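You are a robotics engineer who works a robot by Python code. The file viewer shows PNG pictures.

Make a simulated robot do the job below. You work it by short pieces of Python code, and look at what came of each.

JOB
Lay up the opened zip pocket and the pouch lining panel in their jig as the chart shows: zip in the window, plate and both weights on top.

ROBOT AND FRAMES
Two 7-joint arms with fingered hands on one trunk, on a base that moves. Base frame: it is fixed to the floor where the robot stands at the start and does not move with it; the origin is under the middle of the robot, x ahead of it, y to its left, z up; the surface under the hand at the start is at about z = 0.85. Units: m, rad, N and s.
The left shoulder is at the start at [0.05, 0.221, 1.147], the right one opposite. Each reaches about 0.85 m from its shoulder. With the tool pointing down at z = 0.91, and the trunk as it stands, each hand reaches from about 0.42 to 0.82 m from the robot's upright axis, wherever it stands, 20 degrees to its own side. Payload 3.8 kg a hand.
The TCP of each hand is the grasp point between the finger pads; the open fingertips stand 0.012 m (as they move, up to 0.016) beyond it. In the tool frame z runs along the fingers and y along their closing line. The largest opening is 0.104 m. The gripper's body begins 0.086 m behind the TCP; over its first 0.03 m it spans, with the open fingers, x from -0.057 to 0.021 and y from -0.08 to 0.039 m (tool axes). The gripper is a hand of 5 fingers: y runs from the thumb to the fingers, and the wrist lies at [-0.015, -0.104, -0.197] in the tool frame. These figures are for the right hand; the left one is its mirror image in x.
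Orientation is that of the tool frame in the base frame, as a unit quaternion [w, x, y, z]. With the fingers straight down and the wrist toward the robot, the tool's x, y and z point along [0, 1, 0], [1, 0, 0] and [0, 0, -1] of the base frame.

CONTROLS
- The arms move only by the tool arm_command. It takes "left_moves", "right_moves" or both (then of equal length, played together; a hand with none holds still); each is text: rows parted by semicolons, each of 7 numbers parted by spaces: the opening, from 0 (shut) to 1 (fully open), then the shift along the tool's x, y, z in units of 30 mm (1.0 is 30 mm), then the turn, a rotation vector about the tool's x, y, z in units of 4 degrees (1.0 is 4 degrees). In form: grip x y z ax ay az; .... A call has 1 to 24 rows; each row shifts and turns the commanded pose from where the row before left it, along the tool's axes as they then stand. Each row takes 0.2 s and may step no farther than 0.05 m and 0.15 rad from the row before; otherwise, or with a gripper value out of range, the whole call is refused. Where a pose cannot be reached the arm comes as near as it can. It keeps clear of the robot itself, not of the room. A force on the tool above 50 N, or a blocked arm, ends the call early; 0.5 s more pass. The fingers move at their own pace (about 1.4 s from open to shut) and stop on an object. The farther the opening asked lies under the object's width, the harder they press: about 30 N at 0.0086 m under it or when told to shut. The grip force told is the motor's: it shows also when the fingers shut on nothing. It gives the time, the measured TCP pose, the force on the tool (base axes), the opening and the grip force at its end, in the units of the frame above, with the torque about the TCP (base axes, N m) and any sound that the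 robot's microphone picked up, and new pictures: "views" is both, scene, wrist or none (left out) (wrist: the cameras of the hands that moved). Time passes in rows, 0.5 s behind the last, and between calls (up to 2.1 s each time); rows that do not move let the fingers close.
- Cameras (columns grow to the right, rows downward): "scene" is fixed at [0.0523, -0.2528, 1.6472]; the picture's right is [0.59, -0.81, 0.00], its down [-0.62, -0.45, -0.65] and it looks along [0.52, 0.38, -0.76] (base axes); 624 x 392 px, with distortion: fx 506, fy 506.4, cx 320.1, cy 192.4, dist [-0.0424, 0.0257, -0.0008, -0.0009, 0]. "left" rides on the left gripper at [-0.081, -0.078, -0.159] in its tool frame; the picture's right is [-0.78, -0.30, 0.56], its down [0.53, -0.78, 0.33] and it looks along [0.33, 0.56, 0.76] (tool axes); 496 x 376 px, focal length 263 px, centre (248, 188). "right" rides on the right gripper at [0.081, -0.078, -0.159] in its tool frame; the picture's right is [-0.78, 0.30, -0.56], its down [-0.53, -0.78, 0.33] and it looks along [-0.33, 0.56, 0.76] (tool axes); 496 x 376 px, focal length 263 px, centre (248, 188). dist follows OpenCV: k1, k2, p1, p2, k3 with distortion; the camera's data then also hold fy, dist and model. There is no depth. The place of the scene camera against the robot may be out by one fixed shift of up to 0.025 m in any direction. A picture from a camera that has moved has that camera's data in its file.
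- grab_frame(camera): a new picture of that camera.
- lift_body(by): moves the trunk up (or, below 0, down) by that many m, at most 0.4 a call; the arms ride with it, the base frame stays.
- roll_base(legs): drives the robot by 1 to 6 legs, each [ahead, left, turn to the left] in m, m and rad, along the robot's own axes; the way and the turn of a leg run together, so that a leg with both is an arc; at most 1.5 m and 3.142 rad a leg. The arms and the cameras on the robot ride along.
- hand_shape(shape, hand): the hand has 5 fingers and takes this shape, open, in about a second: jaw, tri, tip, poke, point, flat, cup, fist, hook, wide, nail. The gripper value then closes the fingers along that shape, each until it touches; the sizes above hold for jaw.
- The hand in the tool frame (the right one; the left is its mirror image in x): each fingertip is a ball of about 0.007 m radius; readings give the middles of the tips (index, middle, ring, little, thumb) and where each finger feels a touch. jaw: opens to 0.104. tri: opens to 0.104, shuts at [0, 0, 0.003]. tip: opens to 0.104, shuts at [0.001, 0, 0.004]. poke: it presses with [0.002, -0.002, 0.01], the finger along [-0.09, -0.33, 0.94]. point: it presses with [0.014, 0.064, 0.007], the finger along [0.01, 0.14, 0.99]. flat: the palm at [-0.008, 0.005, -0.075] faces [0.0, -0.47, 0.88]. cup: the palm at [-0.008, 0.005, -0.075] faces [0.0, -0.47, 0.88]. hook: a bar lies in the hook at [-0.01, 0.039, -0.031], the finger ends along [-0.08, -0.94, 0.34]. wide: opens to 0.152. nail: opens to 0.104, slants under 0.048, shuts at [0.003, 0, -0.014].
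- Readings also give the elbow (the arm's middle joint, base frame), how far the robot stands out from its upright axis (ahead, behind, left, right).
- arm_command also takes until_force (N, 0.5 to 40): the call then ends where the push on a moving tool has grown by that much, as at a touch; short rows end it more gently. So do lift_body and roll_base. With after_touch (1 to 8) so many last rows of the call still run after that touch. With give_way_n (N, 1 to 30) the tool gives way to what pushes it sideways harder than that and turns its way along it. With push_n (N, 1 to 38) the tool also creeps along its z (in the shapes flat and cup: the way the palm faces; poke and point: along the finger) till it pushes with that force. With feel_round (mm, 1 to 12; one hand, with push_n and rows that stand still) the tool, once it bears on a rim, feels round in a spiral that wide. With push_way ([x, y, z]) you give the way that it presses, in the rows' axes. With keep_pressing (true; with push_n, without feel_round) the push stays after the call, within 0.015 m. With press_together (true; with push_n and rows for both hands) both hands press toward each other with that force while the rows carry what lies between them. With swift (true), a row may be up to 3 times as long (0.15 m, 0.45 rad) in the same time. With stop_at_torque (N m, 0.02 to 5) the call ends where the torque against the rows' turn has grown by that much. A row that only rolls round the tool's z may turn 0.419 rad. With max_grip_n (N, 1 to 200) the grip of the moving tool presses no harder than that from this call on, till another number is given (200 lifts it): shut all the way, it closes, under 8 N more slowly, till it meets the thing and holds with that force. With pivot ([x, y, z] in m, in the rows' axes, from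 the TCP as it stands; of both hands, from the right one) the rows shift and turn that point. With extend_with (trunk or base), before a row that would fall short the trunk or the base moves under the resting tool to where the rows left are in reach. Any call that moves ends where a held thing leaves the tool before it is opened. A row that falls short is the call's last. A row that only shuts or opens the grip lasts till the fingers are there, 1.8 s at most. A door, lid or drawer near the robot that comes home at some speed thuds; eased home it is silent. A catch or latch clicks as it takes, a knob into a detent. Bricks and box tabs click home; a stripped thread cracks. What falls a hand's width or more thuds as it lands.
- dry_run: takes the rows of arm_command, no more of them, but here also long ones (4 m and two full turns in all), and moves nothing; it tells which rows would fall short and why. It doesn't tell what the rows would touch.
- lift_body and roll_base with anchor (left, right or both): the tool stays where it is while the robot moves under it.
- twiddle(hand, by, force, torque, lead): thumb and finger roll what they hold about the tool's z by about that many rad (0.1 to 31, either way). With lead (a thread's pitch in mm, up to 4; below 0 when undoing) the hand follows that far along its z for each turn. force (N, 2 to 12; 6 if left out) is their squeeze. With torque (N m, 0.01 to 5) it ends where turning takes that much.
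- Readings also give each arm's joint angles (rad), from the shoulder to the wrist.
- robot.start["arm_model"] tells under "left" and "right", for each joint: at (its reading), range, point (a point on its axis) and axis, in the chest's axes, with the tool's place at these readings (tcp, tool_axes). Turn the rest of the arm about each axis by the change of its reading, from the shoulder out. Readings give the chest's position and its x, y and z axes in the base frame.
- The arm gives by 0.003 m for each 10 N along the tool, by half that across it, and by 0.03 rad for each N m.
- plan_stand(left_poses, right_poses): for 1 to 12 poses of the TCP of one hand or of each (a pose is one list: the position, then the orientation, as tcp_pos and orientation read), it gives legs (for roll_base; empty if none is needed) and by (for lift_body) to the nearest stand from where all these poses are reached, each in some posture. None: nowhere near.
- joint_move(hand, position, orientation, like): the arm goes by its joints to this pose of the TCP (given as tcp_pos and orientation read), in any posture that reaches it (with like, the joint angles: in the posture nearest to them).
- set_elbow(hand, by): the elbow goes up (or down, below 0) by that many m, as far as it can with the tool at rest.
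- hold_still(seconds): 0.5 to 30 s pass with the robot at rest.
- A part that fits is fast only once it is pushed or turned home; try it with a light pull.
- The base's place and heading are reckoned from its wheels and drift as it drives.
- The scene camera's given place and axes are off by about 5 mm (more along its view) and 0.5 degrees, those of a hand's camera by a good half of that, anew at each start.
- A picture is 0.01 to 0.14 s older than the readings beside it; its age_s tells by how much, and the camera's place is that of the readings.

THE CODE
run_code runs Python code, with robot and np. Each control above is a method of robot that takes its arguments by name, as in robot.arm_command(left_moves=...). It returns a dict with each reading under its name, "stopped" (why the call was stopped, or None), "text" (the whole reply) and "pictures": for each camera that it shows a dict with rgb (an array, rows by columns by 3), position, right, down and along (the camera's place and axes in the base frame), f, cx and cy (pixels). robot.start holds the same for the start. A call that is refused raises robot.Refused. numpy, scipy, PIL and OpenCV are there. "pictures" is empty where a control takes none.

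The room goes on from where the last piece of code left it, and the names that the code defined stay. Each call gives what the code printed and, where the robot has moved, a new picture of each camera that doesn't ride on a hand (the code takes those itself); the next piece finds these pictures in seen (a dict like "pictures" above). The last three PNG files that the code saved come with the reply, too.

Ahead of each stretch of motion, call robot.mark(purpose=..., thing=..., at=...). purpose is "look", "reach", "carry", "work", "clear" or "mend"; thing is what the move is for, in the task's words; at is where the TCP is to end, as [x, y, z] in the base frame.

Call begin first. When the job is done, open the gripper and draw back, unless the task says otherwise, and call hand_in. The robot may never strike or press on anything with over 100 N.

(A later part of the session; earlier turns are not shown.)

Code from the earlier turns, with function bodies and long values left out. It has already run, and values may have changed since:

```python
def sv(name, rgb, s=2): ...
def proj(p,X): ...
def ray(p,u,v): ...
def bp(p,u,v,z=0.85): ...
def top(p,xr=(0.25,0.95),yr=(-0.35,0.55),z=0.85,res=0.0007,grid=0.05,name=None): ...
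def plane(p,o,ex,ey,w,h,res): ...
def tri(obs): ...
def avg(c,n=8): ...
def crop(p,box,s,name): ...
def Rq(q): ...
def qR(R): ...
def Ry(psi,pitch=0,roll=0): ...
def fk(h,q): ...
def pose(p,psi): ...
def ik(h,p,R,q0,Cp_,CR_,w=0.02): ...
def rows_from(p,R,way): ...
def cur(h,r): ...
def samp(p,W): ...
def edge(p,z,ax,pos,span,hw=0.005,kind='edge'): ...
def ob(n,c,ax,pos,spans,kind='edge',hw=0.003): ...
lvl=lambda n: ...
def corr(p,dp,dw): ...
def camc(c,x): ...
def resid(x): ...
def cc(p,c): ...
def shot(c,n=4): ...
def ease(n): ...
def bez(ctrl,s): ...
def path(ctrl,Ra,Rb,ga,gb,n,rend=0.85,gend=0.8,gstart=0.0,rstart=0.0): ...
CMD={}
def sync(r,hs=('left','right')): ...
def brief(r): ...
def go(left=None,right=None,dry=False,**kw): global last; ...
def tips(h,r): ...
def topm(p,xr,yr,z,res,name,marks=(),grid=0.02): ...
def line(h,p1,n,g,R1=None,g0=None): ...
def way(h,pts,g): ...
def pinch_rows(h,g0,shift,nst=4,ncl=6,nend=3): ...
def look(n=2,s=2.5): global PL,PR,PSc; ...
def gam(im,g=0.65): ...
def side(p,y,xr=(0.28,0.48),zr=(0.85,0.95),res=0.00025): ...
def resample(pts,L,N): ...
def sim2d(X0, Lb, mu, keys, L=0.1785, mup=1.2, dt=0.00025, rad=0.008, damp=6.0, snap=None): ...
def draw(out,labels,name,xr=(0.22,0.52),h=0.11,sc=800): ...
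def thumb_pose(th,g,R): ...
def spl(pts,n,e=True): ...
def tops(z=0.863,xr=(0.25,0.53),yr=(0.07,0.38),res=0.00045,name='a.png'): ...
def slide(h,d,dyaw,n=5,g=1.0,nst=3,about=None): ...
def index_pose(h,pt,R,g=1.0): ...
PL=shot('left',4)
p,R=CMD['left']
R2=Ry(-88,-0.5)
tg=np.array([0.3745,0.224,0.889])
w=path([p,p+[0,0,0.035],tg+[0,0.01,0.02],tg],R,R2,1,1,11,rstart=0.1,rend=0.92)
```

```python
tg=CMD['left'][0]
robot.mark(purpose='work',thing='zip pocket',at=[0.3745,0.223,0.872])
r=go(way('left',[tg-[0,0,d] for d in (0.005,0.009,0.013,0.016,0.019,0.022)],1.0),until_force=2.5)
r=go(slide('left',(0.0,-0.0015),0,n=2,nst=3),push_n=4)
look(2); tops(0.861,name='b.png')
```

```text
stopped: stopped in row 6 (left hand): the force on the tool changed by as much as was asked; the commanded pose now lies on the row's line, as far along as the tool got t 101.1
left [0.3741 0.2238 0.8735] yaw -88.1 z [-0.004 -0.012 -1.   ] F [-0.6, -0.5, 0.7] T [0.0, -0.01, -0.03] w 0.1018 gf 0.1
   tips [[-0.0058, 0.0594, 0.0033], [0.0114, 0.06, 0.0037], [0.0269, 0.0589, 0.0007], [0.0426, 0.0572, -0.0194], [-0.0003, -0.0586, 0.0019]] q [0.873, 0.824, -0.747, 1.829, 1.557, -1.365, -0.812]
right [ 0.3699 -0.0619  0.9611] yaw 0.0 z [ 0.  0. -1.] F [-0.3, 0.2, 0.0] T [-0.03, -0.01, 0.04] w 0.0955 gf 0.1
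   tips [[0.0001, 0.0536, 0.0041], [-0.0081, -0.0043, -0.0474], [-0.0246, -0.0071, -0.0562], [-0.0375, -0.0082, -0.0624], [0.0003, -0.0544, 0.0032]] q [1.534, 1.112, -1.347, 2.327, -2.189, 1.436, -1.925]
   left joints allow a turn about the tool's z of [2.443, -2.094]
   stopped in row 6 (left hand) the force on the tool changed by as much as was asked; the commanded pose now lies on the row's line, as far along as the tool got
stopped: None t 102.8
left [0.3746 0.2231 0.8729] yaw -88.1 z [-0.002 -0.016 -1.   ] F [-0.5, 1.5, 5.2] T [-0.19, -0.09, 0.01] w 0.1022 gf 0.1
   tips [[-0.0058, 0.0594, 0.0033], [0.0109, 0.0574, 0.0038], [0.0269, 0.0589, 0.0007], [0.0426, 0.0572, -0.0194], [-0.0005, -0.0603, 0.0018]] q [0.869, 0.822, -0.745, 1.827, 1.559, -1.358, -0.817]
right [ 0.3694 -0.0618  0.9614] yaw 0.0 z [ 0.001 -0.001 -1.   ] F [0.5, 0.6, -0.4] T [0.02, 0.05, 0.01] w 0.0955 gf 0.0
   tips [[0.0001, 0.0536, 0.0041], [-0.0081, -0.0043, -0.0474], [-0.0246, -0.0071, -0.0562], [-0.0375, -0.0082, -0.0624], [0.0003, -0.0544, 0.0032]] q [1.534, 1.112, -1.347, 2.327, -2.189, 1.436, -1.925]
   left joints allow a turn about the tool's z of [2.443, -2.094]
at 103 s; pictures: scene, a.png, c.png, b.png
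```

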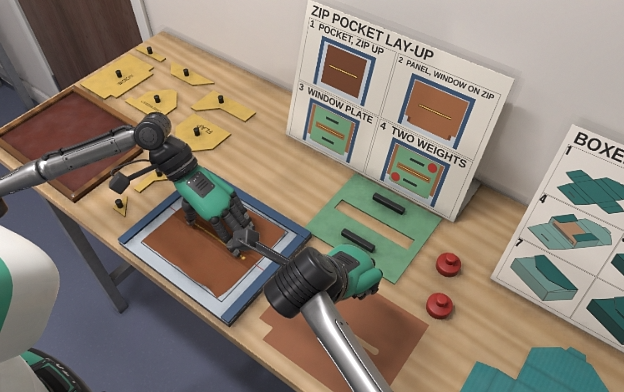

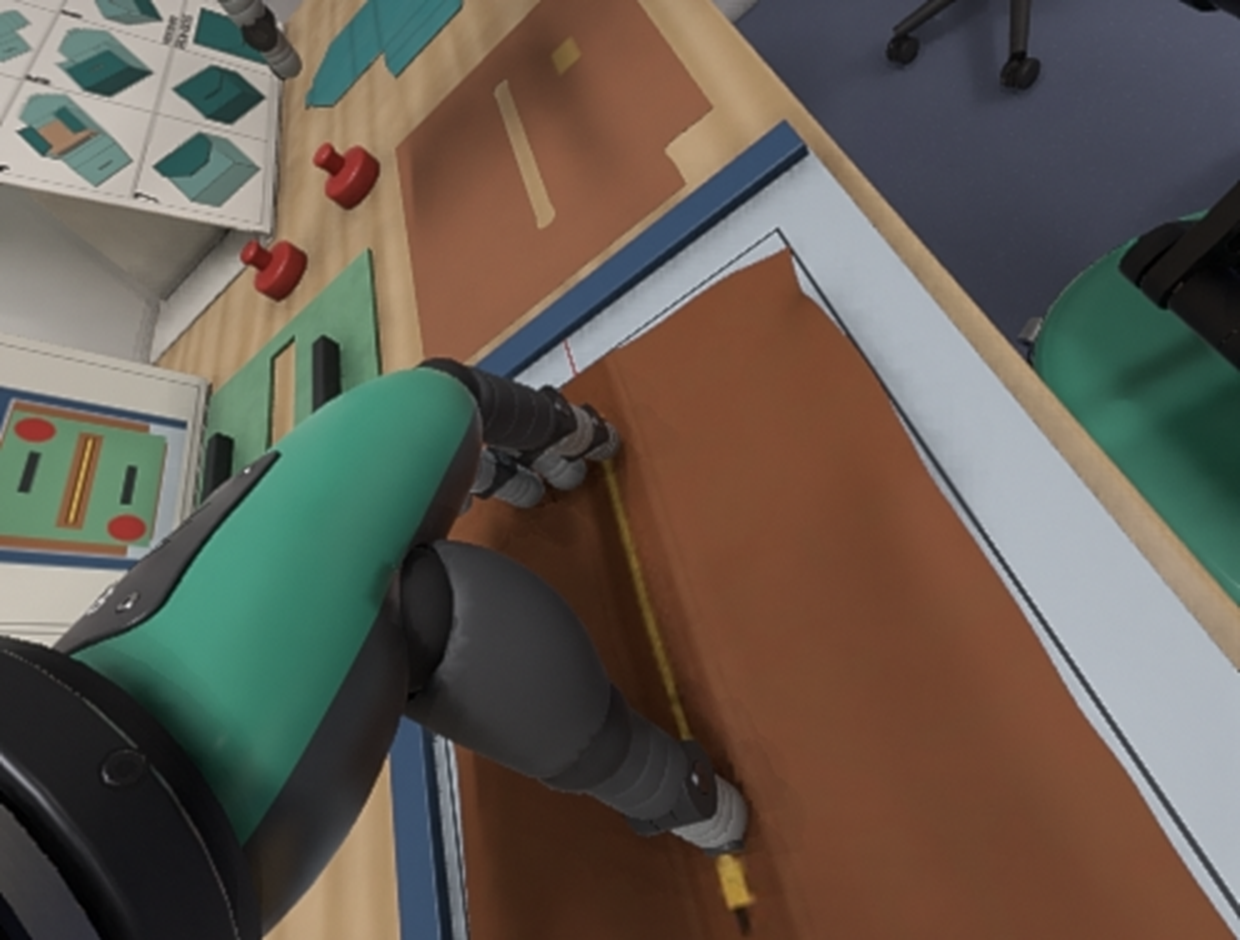

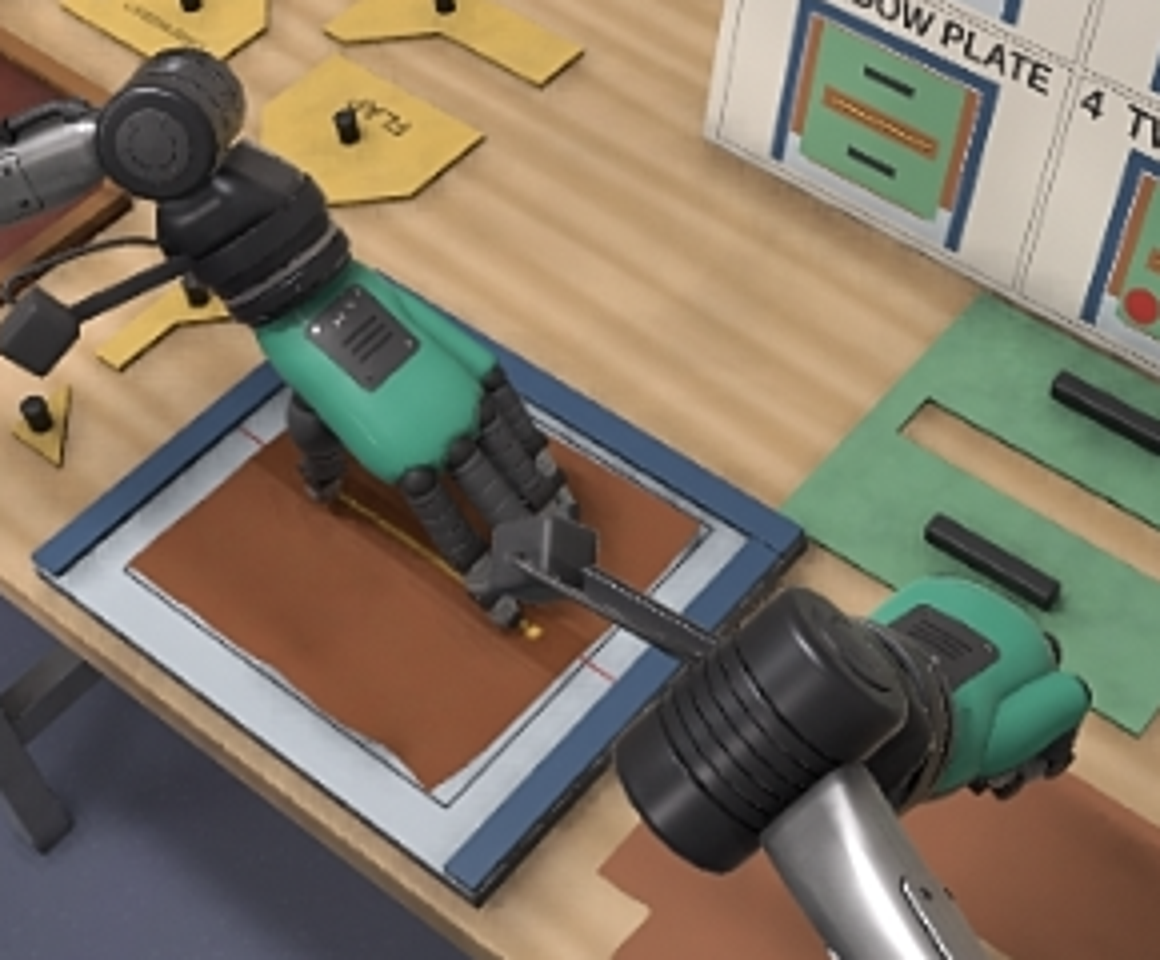

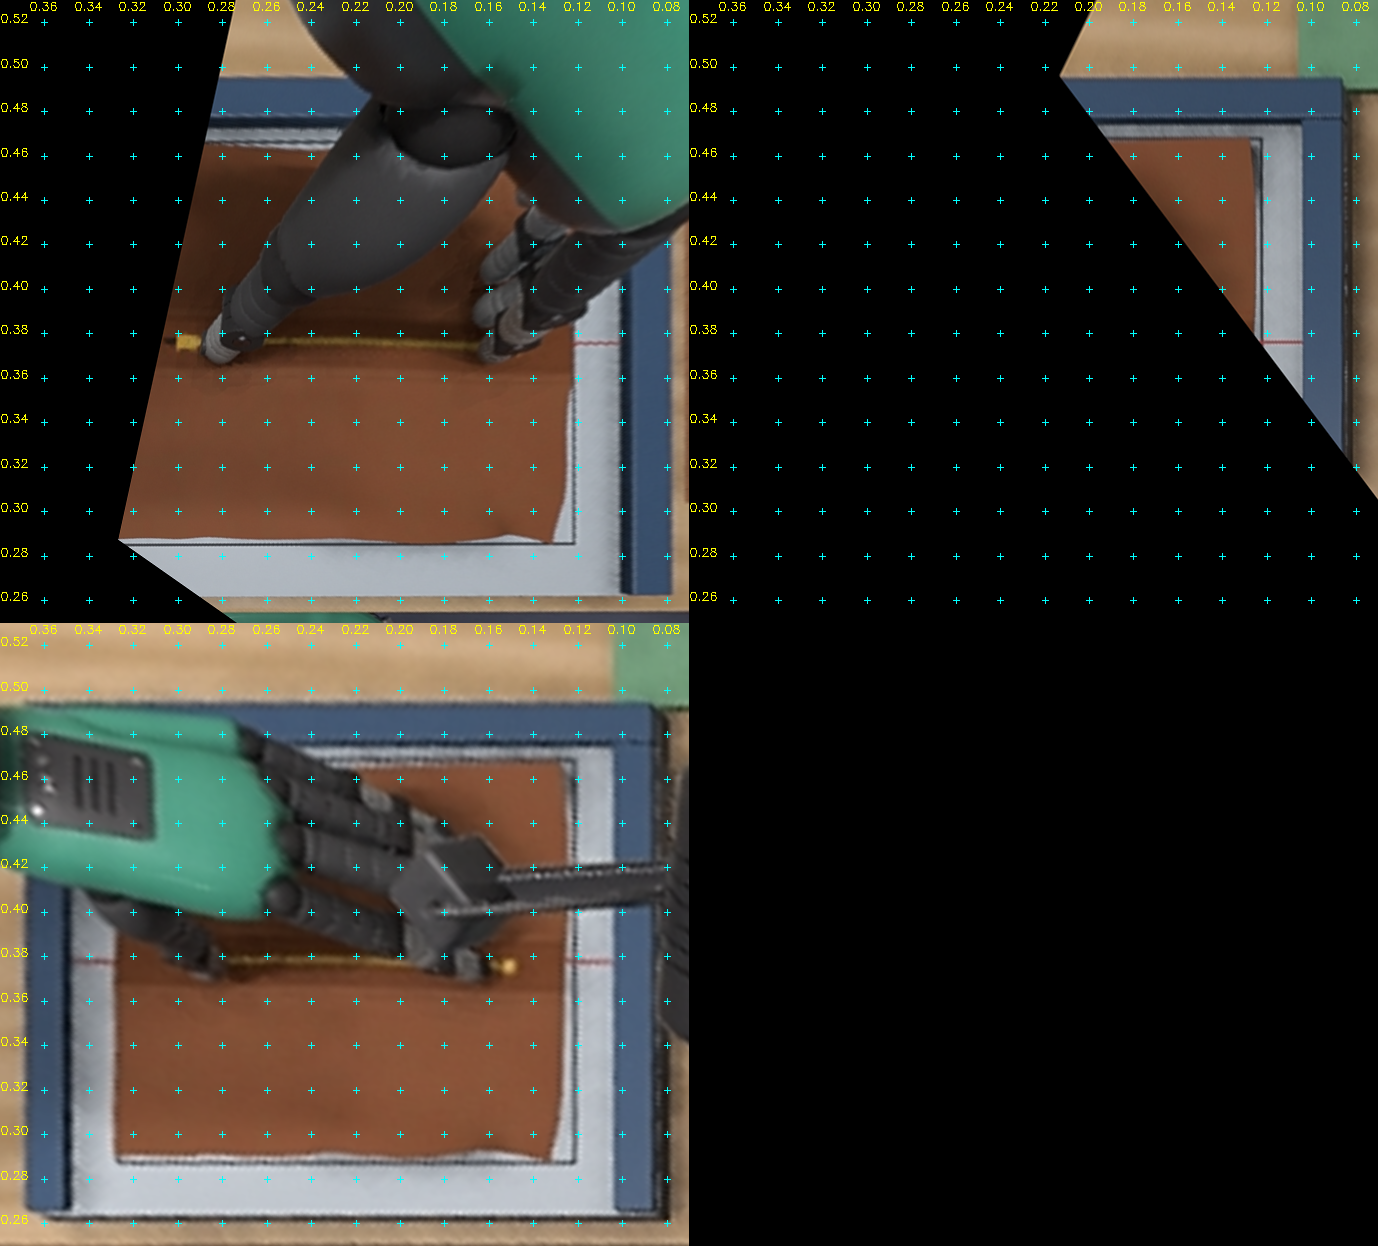

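```python
print('chair',bp(PL,1018/2.5,72/2.5,0.03),bp(PL,902/2.5,47/2.5,0.03))
def finger_pose(pt,R,g,yy):
    # pt: (x,z) of the index/middle tip centres; yy: TCP y
    v=R@np.array([0,0.007+0.052*g,0.0038]); return (g,np.array([pt[0]-v[0],yy-v[1],pt[1]-v[2]]),R)
yP=-0.066
sq=[finger_pose((0.325,0.875),Ry(0,-35),0.7,yP),finger_pose((0.264,0.858),Ry(0,-35),0.7,yP),finger_pose((0.264,0.858),Ry(0,-35),0.25,yP),finger_pose((0.264,0.858),Ry(0,-5),0.15,yP),
 (0,np.array([0.33,yP,0.98]),Ry(0,-15)),(0,np.array([0.51,0.224,1.04]),Ry(0,-30)),(0,np.array([0.42,0.224,0.93]),Ry(0,-35)),(0,np.array([0.32,0.224,0.885]),Ry(0,-35)),(1,np.array([0.29,0.224,0.90]),Ry(0,-5))]
for b in [np.array([-0.13,-0.06,0]),np.array([-0.16,-0.06,0]),np.array([-0.16,0,0])]:
    wl=[(1,np.array([0.40,0.21,0.95]),Ry(-20,-15))]+[(g,p-b,R) for g,p,R in sq]
    wr=[(0.9,np.array([0.435,-0.30,1.0]),Ry(0))]*len(wl)
    print(b); go(wl,wr,dry=True)
```

```text
chair [-0.20188062 -0.69426766  0.03      ] [-0.11727578 -0.93625004  0.03      ]
[-0.13 -0.06  0.  ]
every row is in reach
[-0.16 -0.06  0.  ]
every row is in reach
[-0.16  0.    0.  ]
every row is in reach
at 103 s; pictures: scene
```

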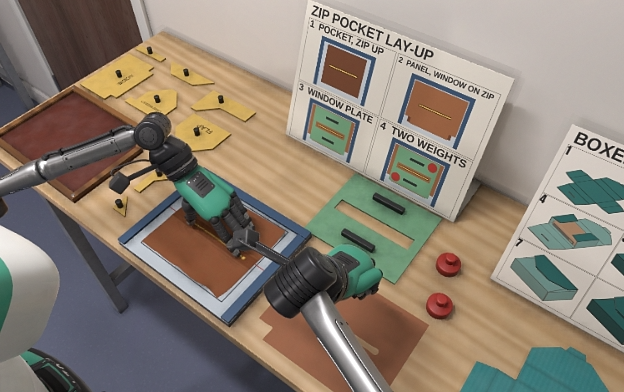

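```python
p,R=CMD['left']; th=p+R@np.array([0,-0.0595,0.003])
r=go(slide('left',(0.0003,-0.002),1.0,n=3,nst=0,about=th),push_n=3)
p,R=CMD['left']; pr,Rr=CMD['right']
tg=np.array([0.43,0.16,0.95]); tr=np.array([0.44,-0.30,1.01])
w=path([p,p+[0,0,0.07],tg],R,Ry(-10,-15),1,1,15,rstart=0.08,rend=1.0)
wr=path([pr,pr+[0.01,-0.1,0.04],tr],Rr,Ry(0),0.9,0.9,9); wr=wr+[wr[-1]]*6
robot.mark(purpose='clear',thing='zip pocket',at=list(tg))
if go(w,wr,dry=True):
    r=go(w,wr)
    if not r['stopped']:
        robot.mark(purpose='reach',thing='lining panel',at=[0.29,0.12,0.95])
        r=robot.roll_base(legs=[[-0.14,-0.04,0]]); last=r; sync(r); brief(r); print(r['robot x, y, heading'])
    look(3); tops(0.861,name='b.png')
```

```text
stopped: None t 104.1
left [0.3751 0.2211 0.8728] yaw -87.1 z [-0.008 -0.01  -1.   ] F [-1.1, 2.1, 2.3] T [-0.15, -0.03, -0.09] w 0.1015 gf 0.1
   tips [[-0.0058, 0.0594, 0.0033], [0.011, 0.0589, 0.003], [0.0269, 0.0589, 0.0007], [0.0426, 0.0572, -0.0194], [-0.0005, -0.0603, 0.0018]] q [0.874, 0.815, -0.75, 1.827, 1.545, -1.358, -0.792]
right [ 0.3695 -0.0618  0.9613] yaw 0.0 z [ 0.001 -0.001 -1.   ] F [0.3, -0.6, 0.5] T [0.01, 0.03, -0.01] w 0.0955 gf 0.0
   tips [[0.0001, 0.0536, 0.0041], [-0.0081, -0.0043, -0.0474], [-0.0246, -0.0071, -0.0562], [-0.0375, -0.0082, -0.0624], [0.0003, -0.0544, 0.0032]] q [1.534, 1.112, -1.347, 2.327, -2.189, 1.436, -1.925]
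   left joints allow a turn about the tool's z of [2.443, -2.094]
every row is in reach
stopped: None t 108.0
left [0.4305 0.1585 0.9497] yaw -9.8 z [ 0.258 -0.042 -0.965] F [0.4, 0.0, 0.0] T [0.02, 0.04, -0.01] w 0.1016 gf 0.1
   tips [[-0.0058, 0.0594, 0.0033], [0.0109, 0.0584, 0.0035], [0.0269, 0.0589, 0.0007], [0.0426, 0.0572, -0.0194], [-0.0005, -0.0603, 0.0018]] q [0.86, 0.586, -0.817, 2.185, 0.319, -1.506, 0.848]
right [ 0.4391 -0.3001  1.0122] yaw 0.0 z [ 0.  0. -1.] F [0.3, -0.3, -0.6] T [0.0, 0.0, -0.03] w 0.0955 gf 0.0
   tips [[0.0001, 0.0536, 0.0041], [-0.0081, -0.0043, -0.0474], [-0.0246, -0.0071, -0.0562], [-0.0375, -0.0082, -0.0624], [0.0003, -0.0544, 0.0032]] q [1.52, 1.473, -1.192, 1.864, -1.787, 1.159, -2.721]
   left joints allow a turn about the tool's z of [4.014, -0.698]
   right joints allow a turn about the tool's z of [2.793, -0.175]
stopped: None t 109.8
left [0.2902 0.1175 0.9513] yaw -9.9 z [ 0.26  -0.041 -0.965] F [-0.5, -1.1, 0.5] T [0.02, -0.01, 0.0] w 0.1016 gf 0.1
   tips [[-0.0058, 0.0594, 0.0033], [0.0109, 0.0584, 0.0035], [0.0269, 0.0589, 0.0007], [0.0426, 0.0572, -0.0194], [-0.0005, -0.0603, 0.0018]] q [0.86, 0.586, -0.817, 2.185, 0.319, -1.506, 0.846]
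right [ 0.2972 -0.3411  1.011 ] yaw 0.0 z [ 0.003  0.    -1.   ] F [-1.2, -0.7, 0.7] T [0.0, -0.03, -0.03] w 0.0955 gf 0.0
   tips [[0.0001, 0.0536, 0.0041], [-0.0081, -0.0043, -0.0474], [-0.0246, -0.0071, -0.0562], [-0.0375, -0.0082, -0.0624], [0.0003, -0.0544, 0.0032]] q [1.52, 1.473, -1.192, 1.864, -1.787, 1.159, -2.721]
[-0.2204, 0.0582, -0.003]
at 110 s; pictures: scene, a.png, c.png, b.png
```

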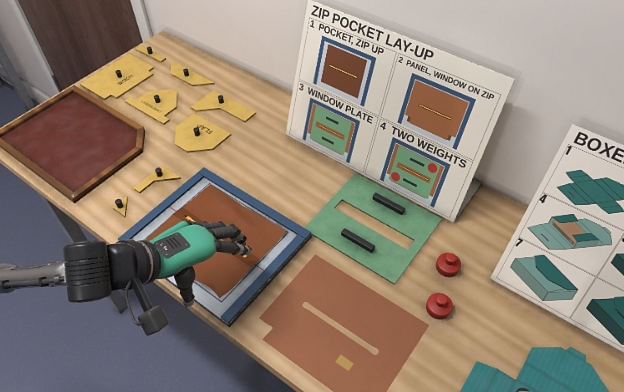

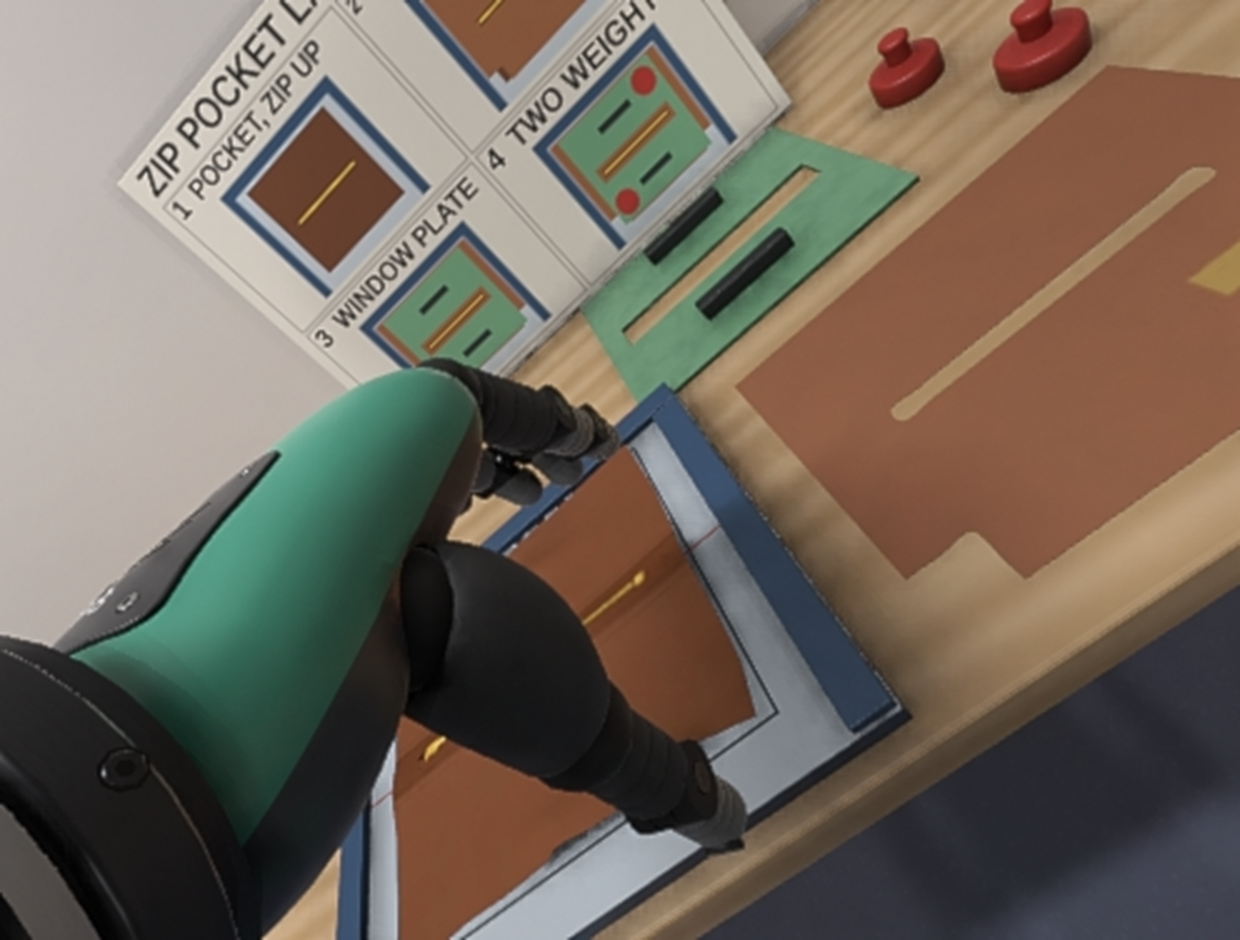

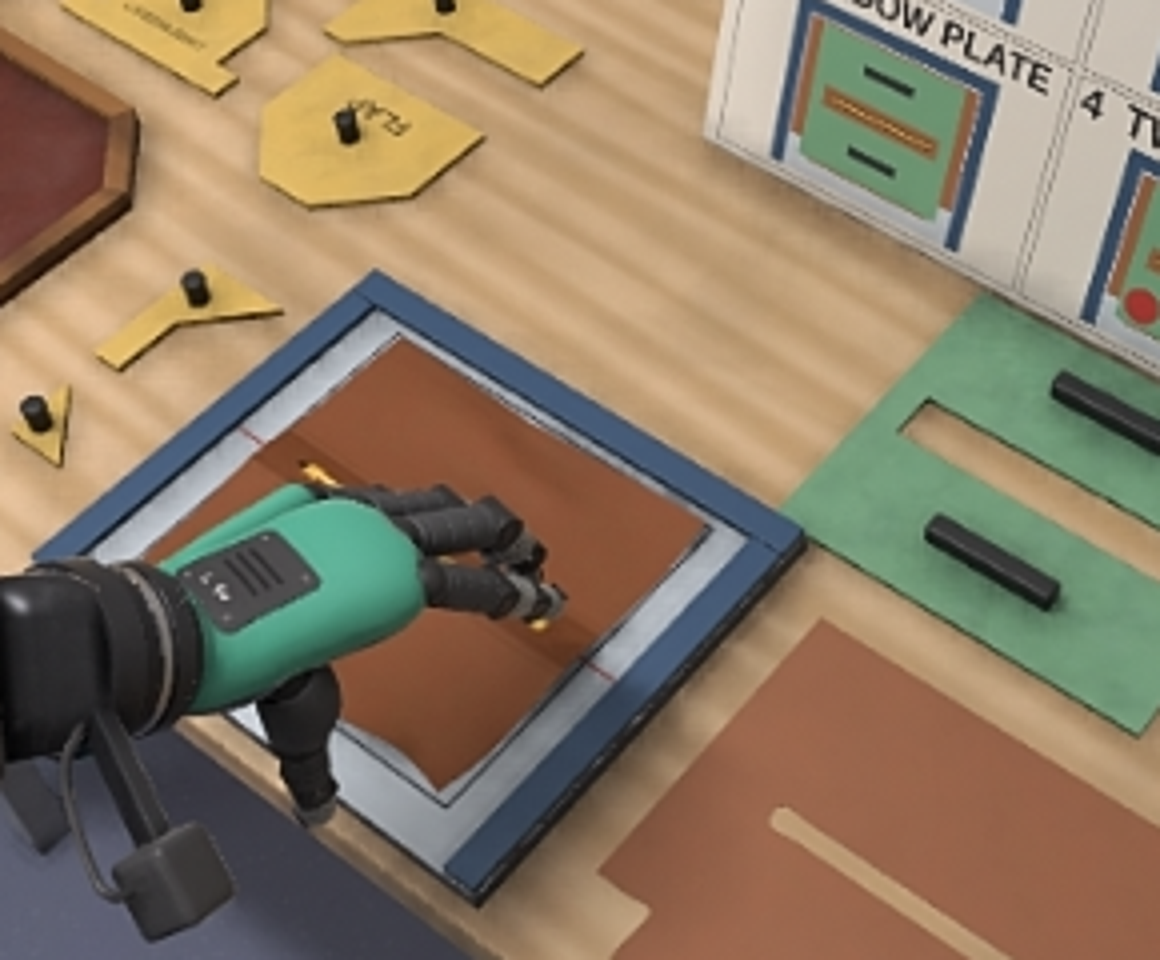

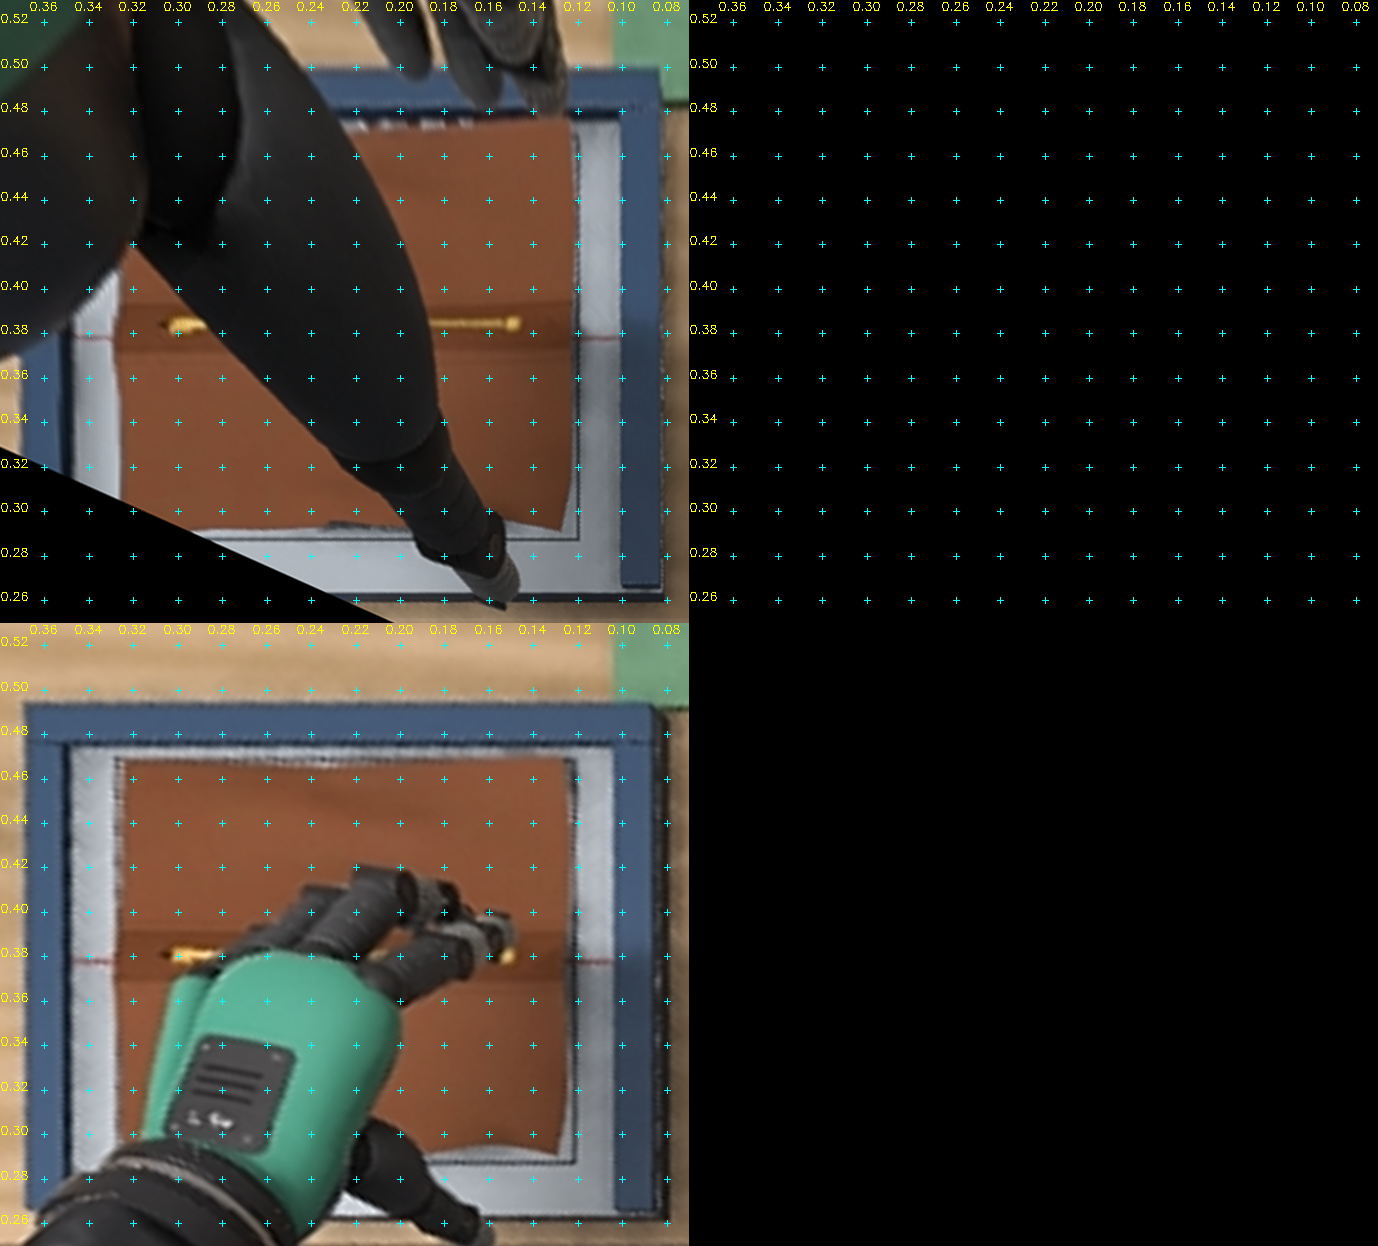

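```python
zt=0.8505
print('table',edge(PL,zt,'x',0.254,(0.0,0.05),0.006),'near',edge(PL,zt,'x',0.281,(-0.02,0.02),0.005),'left',edge(PL,zt,'y',0.055,(0.32,0.44),0.005),'far',edge(PL,zt,'x',0.466,(-0.05,0.04),0.006),'win',edge(PL,zt,'x',0.373,(-0.05,0.0),0.008,'bright'))
p,R=CMD['left']
R2=Ry(0,-30); yP=-0.0665
tg=finger_pose((0.326,0.878),R2,1.0,yP)[1]
w=path([p,p+[-0.025,-0.08,0.0],tg+[-0.005,0,0.06],tg],R,R2,1,1,11,rend=0.8)
for g_,p_,R_ in w: print(np.round(p_+R_@np.array([0,-0.0595,0.003]),3),end=' ')
robot.mark(purpose='reach',thing='lining panel',at=list(tg-[0,0,0.02]))
if go(w,dry=True):
    r=go(w); look(2)
    topm(PL,(0.22,0.50),(-0.2,0.12),zt,0.0004,'b.png',tips('left',last))
```

```text
table 0.2527 near 0.27980000000000005 left 0.05400000000000001 far 0.4643 win 0.3731999999999999
[0.232 0.117 0.932] [0.228 0.1   0.929] [0.224 0.079 0.925] [0.221 0.053 0.918] [0.219 0.026 0.908] [ 0.218 -0.002  0.895] [ 0.218 -0.027  0.88 ] [ 0.22  -0.048  0.862] [ 0.221 -0.06   0.845] [ 0.222 -0.065  0.83 ] [ 0.223 -0.066  0.819] every row is in reach
stopped: None t 112.5
left [ 0.2751 -0.066   0.8514] yaw 0.1 z [ 0.497 -0.002 -0.868] F [0.7, -0.5, -0.1] T [0.01, 0.0, 0.0] w 0.1016 gf 0.1
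   tips [[-0.0058, 0.0594, 0.0033], [0.0109, 0.0584, 0.0035], [0.0269, 0.0589, 0.0007], [0.0426, 0.0572, -0.0194], [-0.0005, -0.0603, 0.0018]] q [0.82, 0.063, -1.319, 1.702, -0.456, -1.517, 1.319]
right [ 0.2991 -0.3389  1.0107] yaw 0.0 z [ 0.001 -0.001 -1.   ] F [-0.9, 0.5, 0.0] T [0.0, 0.03, 0.0] w 0.0955 gf 0.1
   tips [[0.0001, 0.0536, 0.0041], [-0.0081, -0.0043, -0.0474], [-0.0246, -0.0071, -0.0562], [-0.0375, -0.0082, -0.0624], [0.0003, -0.0544, 0.0032]] q [1.518, 1.473, -1.194, 1.864, -1.789, 1.157, -2.721]
   left joints allow a turn about the tool's z of [4.363, -0.698]
at 112 s; pictures: scene, a.png, c.png, b.png
```

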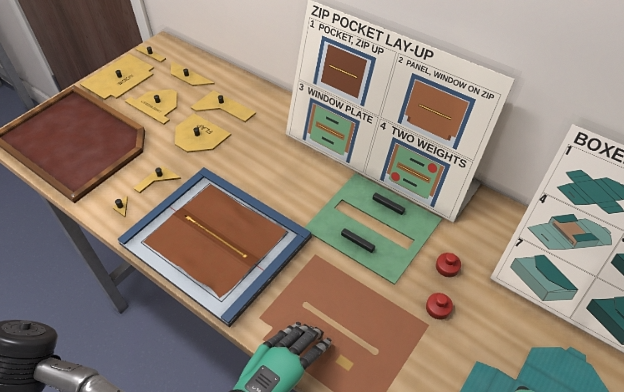

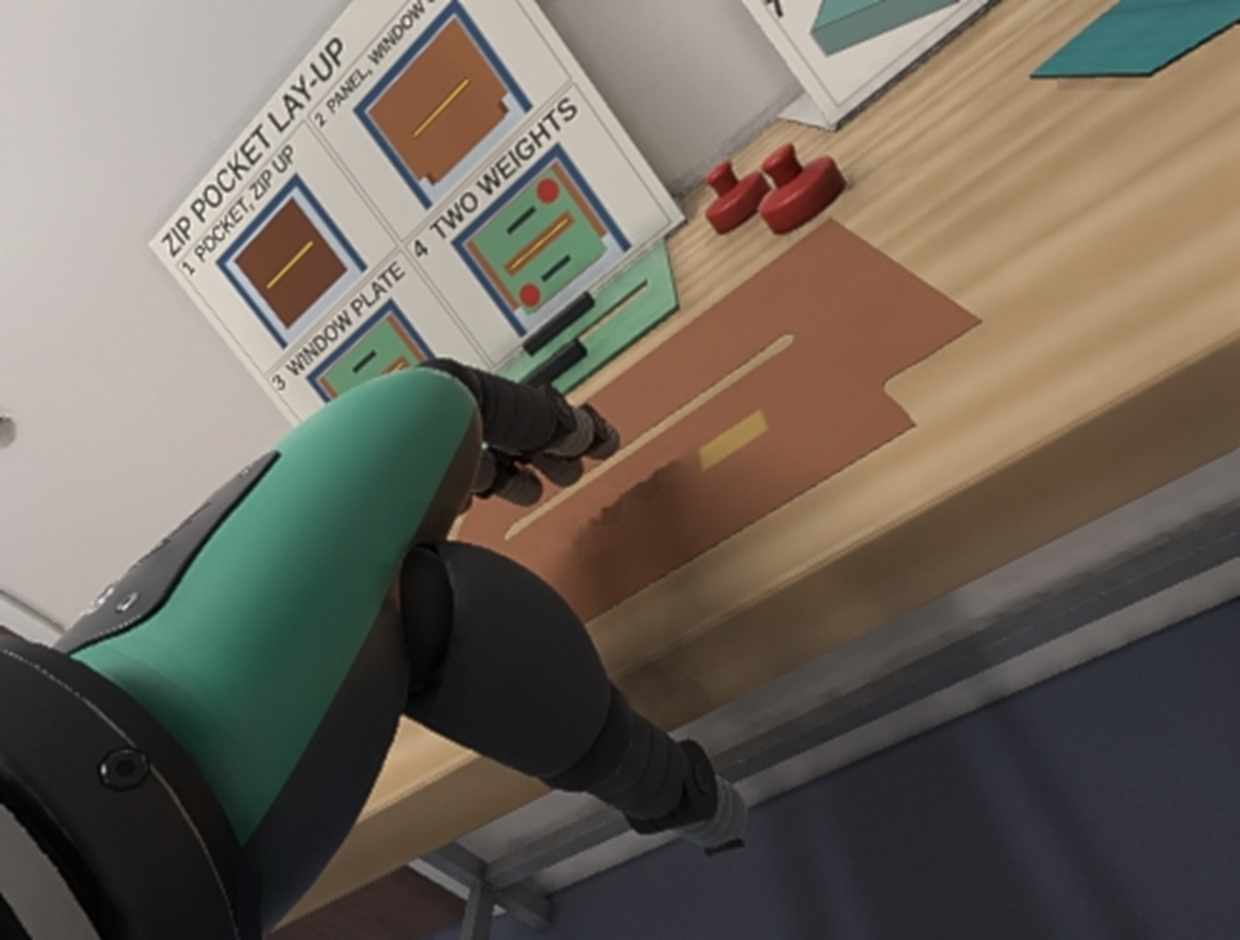

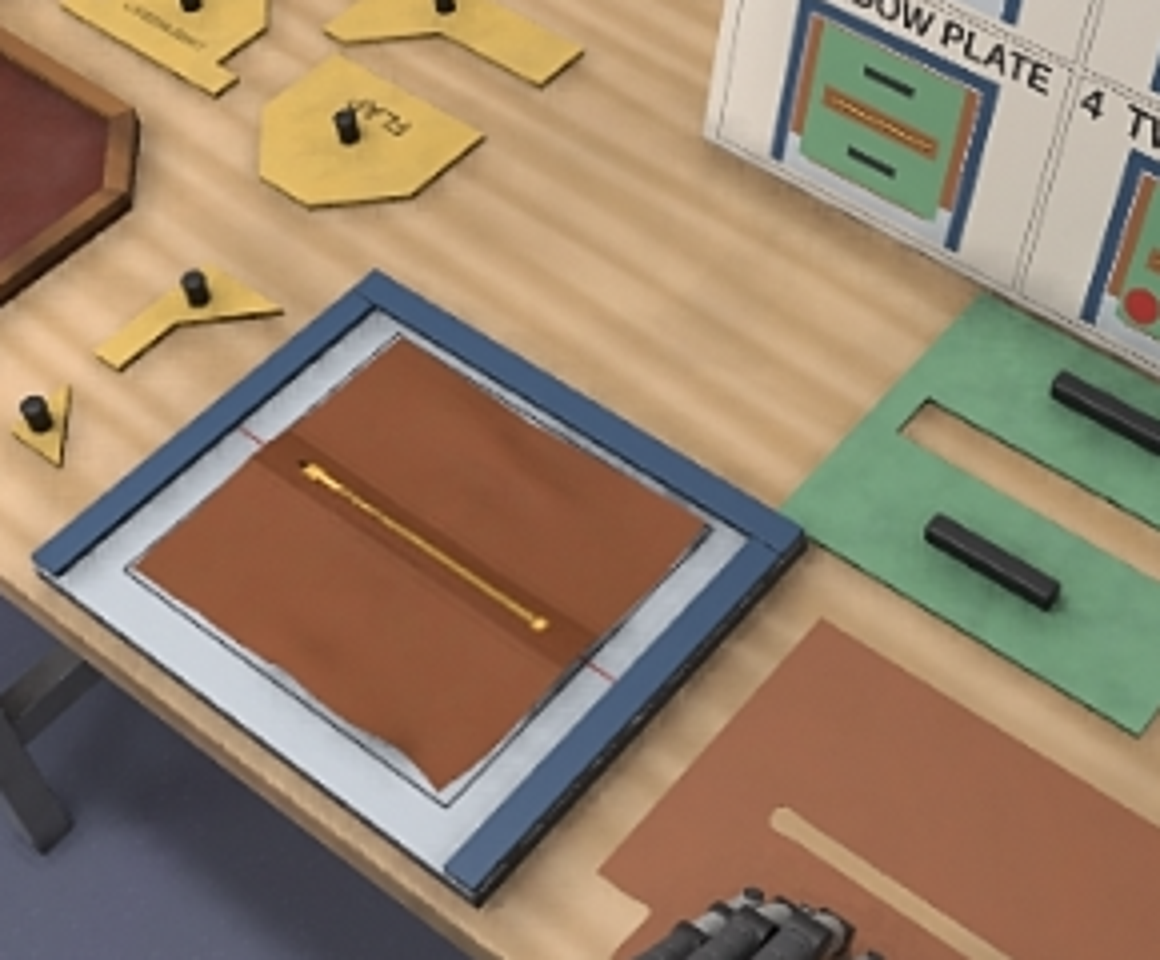

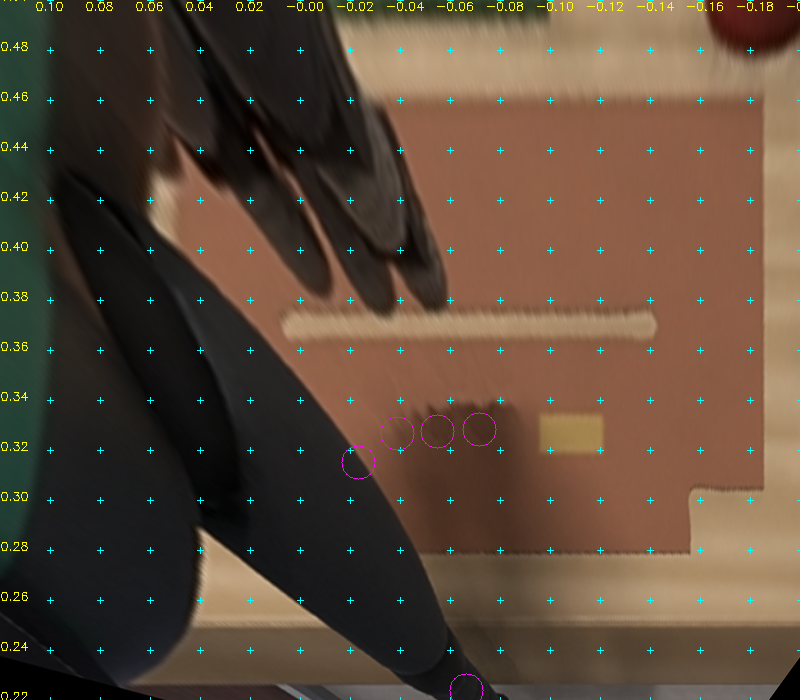

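```python
print(CMD)
print(last['text'])
look(3)
```

```text
{'left': (array([ 0.2730045, -0.0665   ,  0.8517909]), array([[ 2.70616862e-16,  8.66025404e-01,  5.00000000e-01],
       [ 1.00000000e+00, -2.84494650e-16, -5.55111512e-17],
       [ 1.11022302e-16,  5.00000000e-01, -8.66025404e-01]])), 'right': (array([ 0.2972, -0.3411,  1.011 ]), array([[ 0.        ,  0.999996  ,  0.00282885],
       [ 1.        ,  0.        ,  0.        ],
       [ 0.        ,  0.00282885, -0.999996  ]]))}
clock: 112.5
left_tcp_pos: [0.2751, -0.066, 0.8514]
left_orientation: [0.183, 0.683, 0.684, 0.181]
left_force: [0.7, -0.5, -0.1]
left_ft_torque: [0.01, 0.0, 0.0]
left_gripper_width: 0.1016
left_grasp_force: 0.1
left_shape: jaw
left_fingertips: [[-0.0058, 0.0594, 0.0033], [0.0109, 0.0584, 0.0035], [0.0269, 0.0589, 0.0007], [0.0426, 0.0572, -0.0194], [-0.0005, -0.0603, 0.0018]]
left_joint angles: [0.82, 0.063, -1.319, 1.702, -0.456, -1.517, 1.319]
left_elbow: [0.0178, 0.2673, 0.9245]
right_tcp_pos: [0.2991, -0.3389, 1.0107]
right_orientation: [0.001, 0.707, 0.707, 0.0]
right_force: [-0.9, 0.5, 0.0]
right_ft_torque: [0.0, 0.03, 0.0]
right_gripper_width: 0.0955
right_grasp_force: 0.1
right_shape: tip
right_fingertips: [[0.0001, 0.0536, 0.0041], [-0.0081, -0.0043, -0.0474], [-0.0246, -0.0071, -0.0562], [-0.0375, -0.0082, -0.0624], [0.0003, -0.0544, 0.0032]]
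right_joint angles: [1.518, 1.473, -1.194, 1.864, -1.789, 1.157, -2.721]
right_elbow: [-0.1126, -0.4506, 1.1491]
left joints allow a turn about the tool's z of: [4.363, -0.698]
trunk travel left (down, up): [-0.225, 0.231]
robot x, y, heading: [-0.2199, 0.0583, -0.003]
stands out: [0.584, 0.392, 0.332, 0.572]
chest position: [-0.2103, 0.0592, 1.153]
chest axes: [[0.9901, -0.0006, -0.1403], [0.0006, 1.0, 0.0002], [0.1403, -0.0002, 0.9901]]
at 112 s; pictures: a.png, b.png, c.png
```

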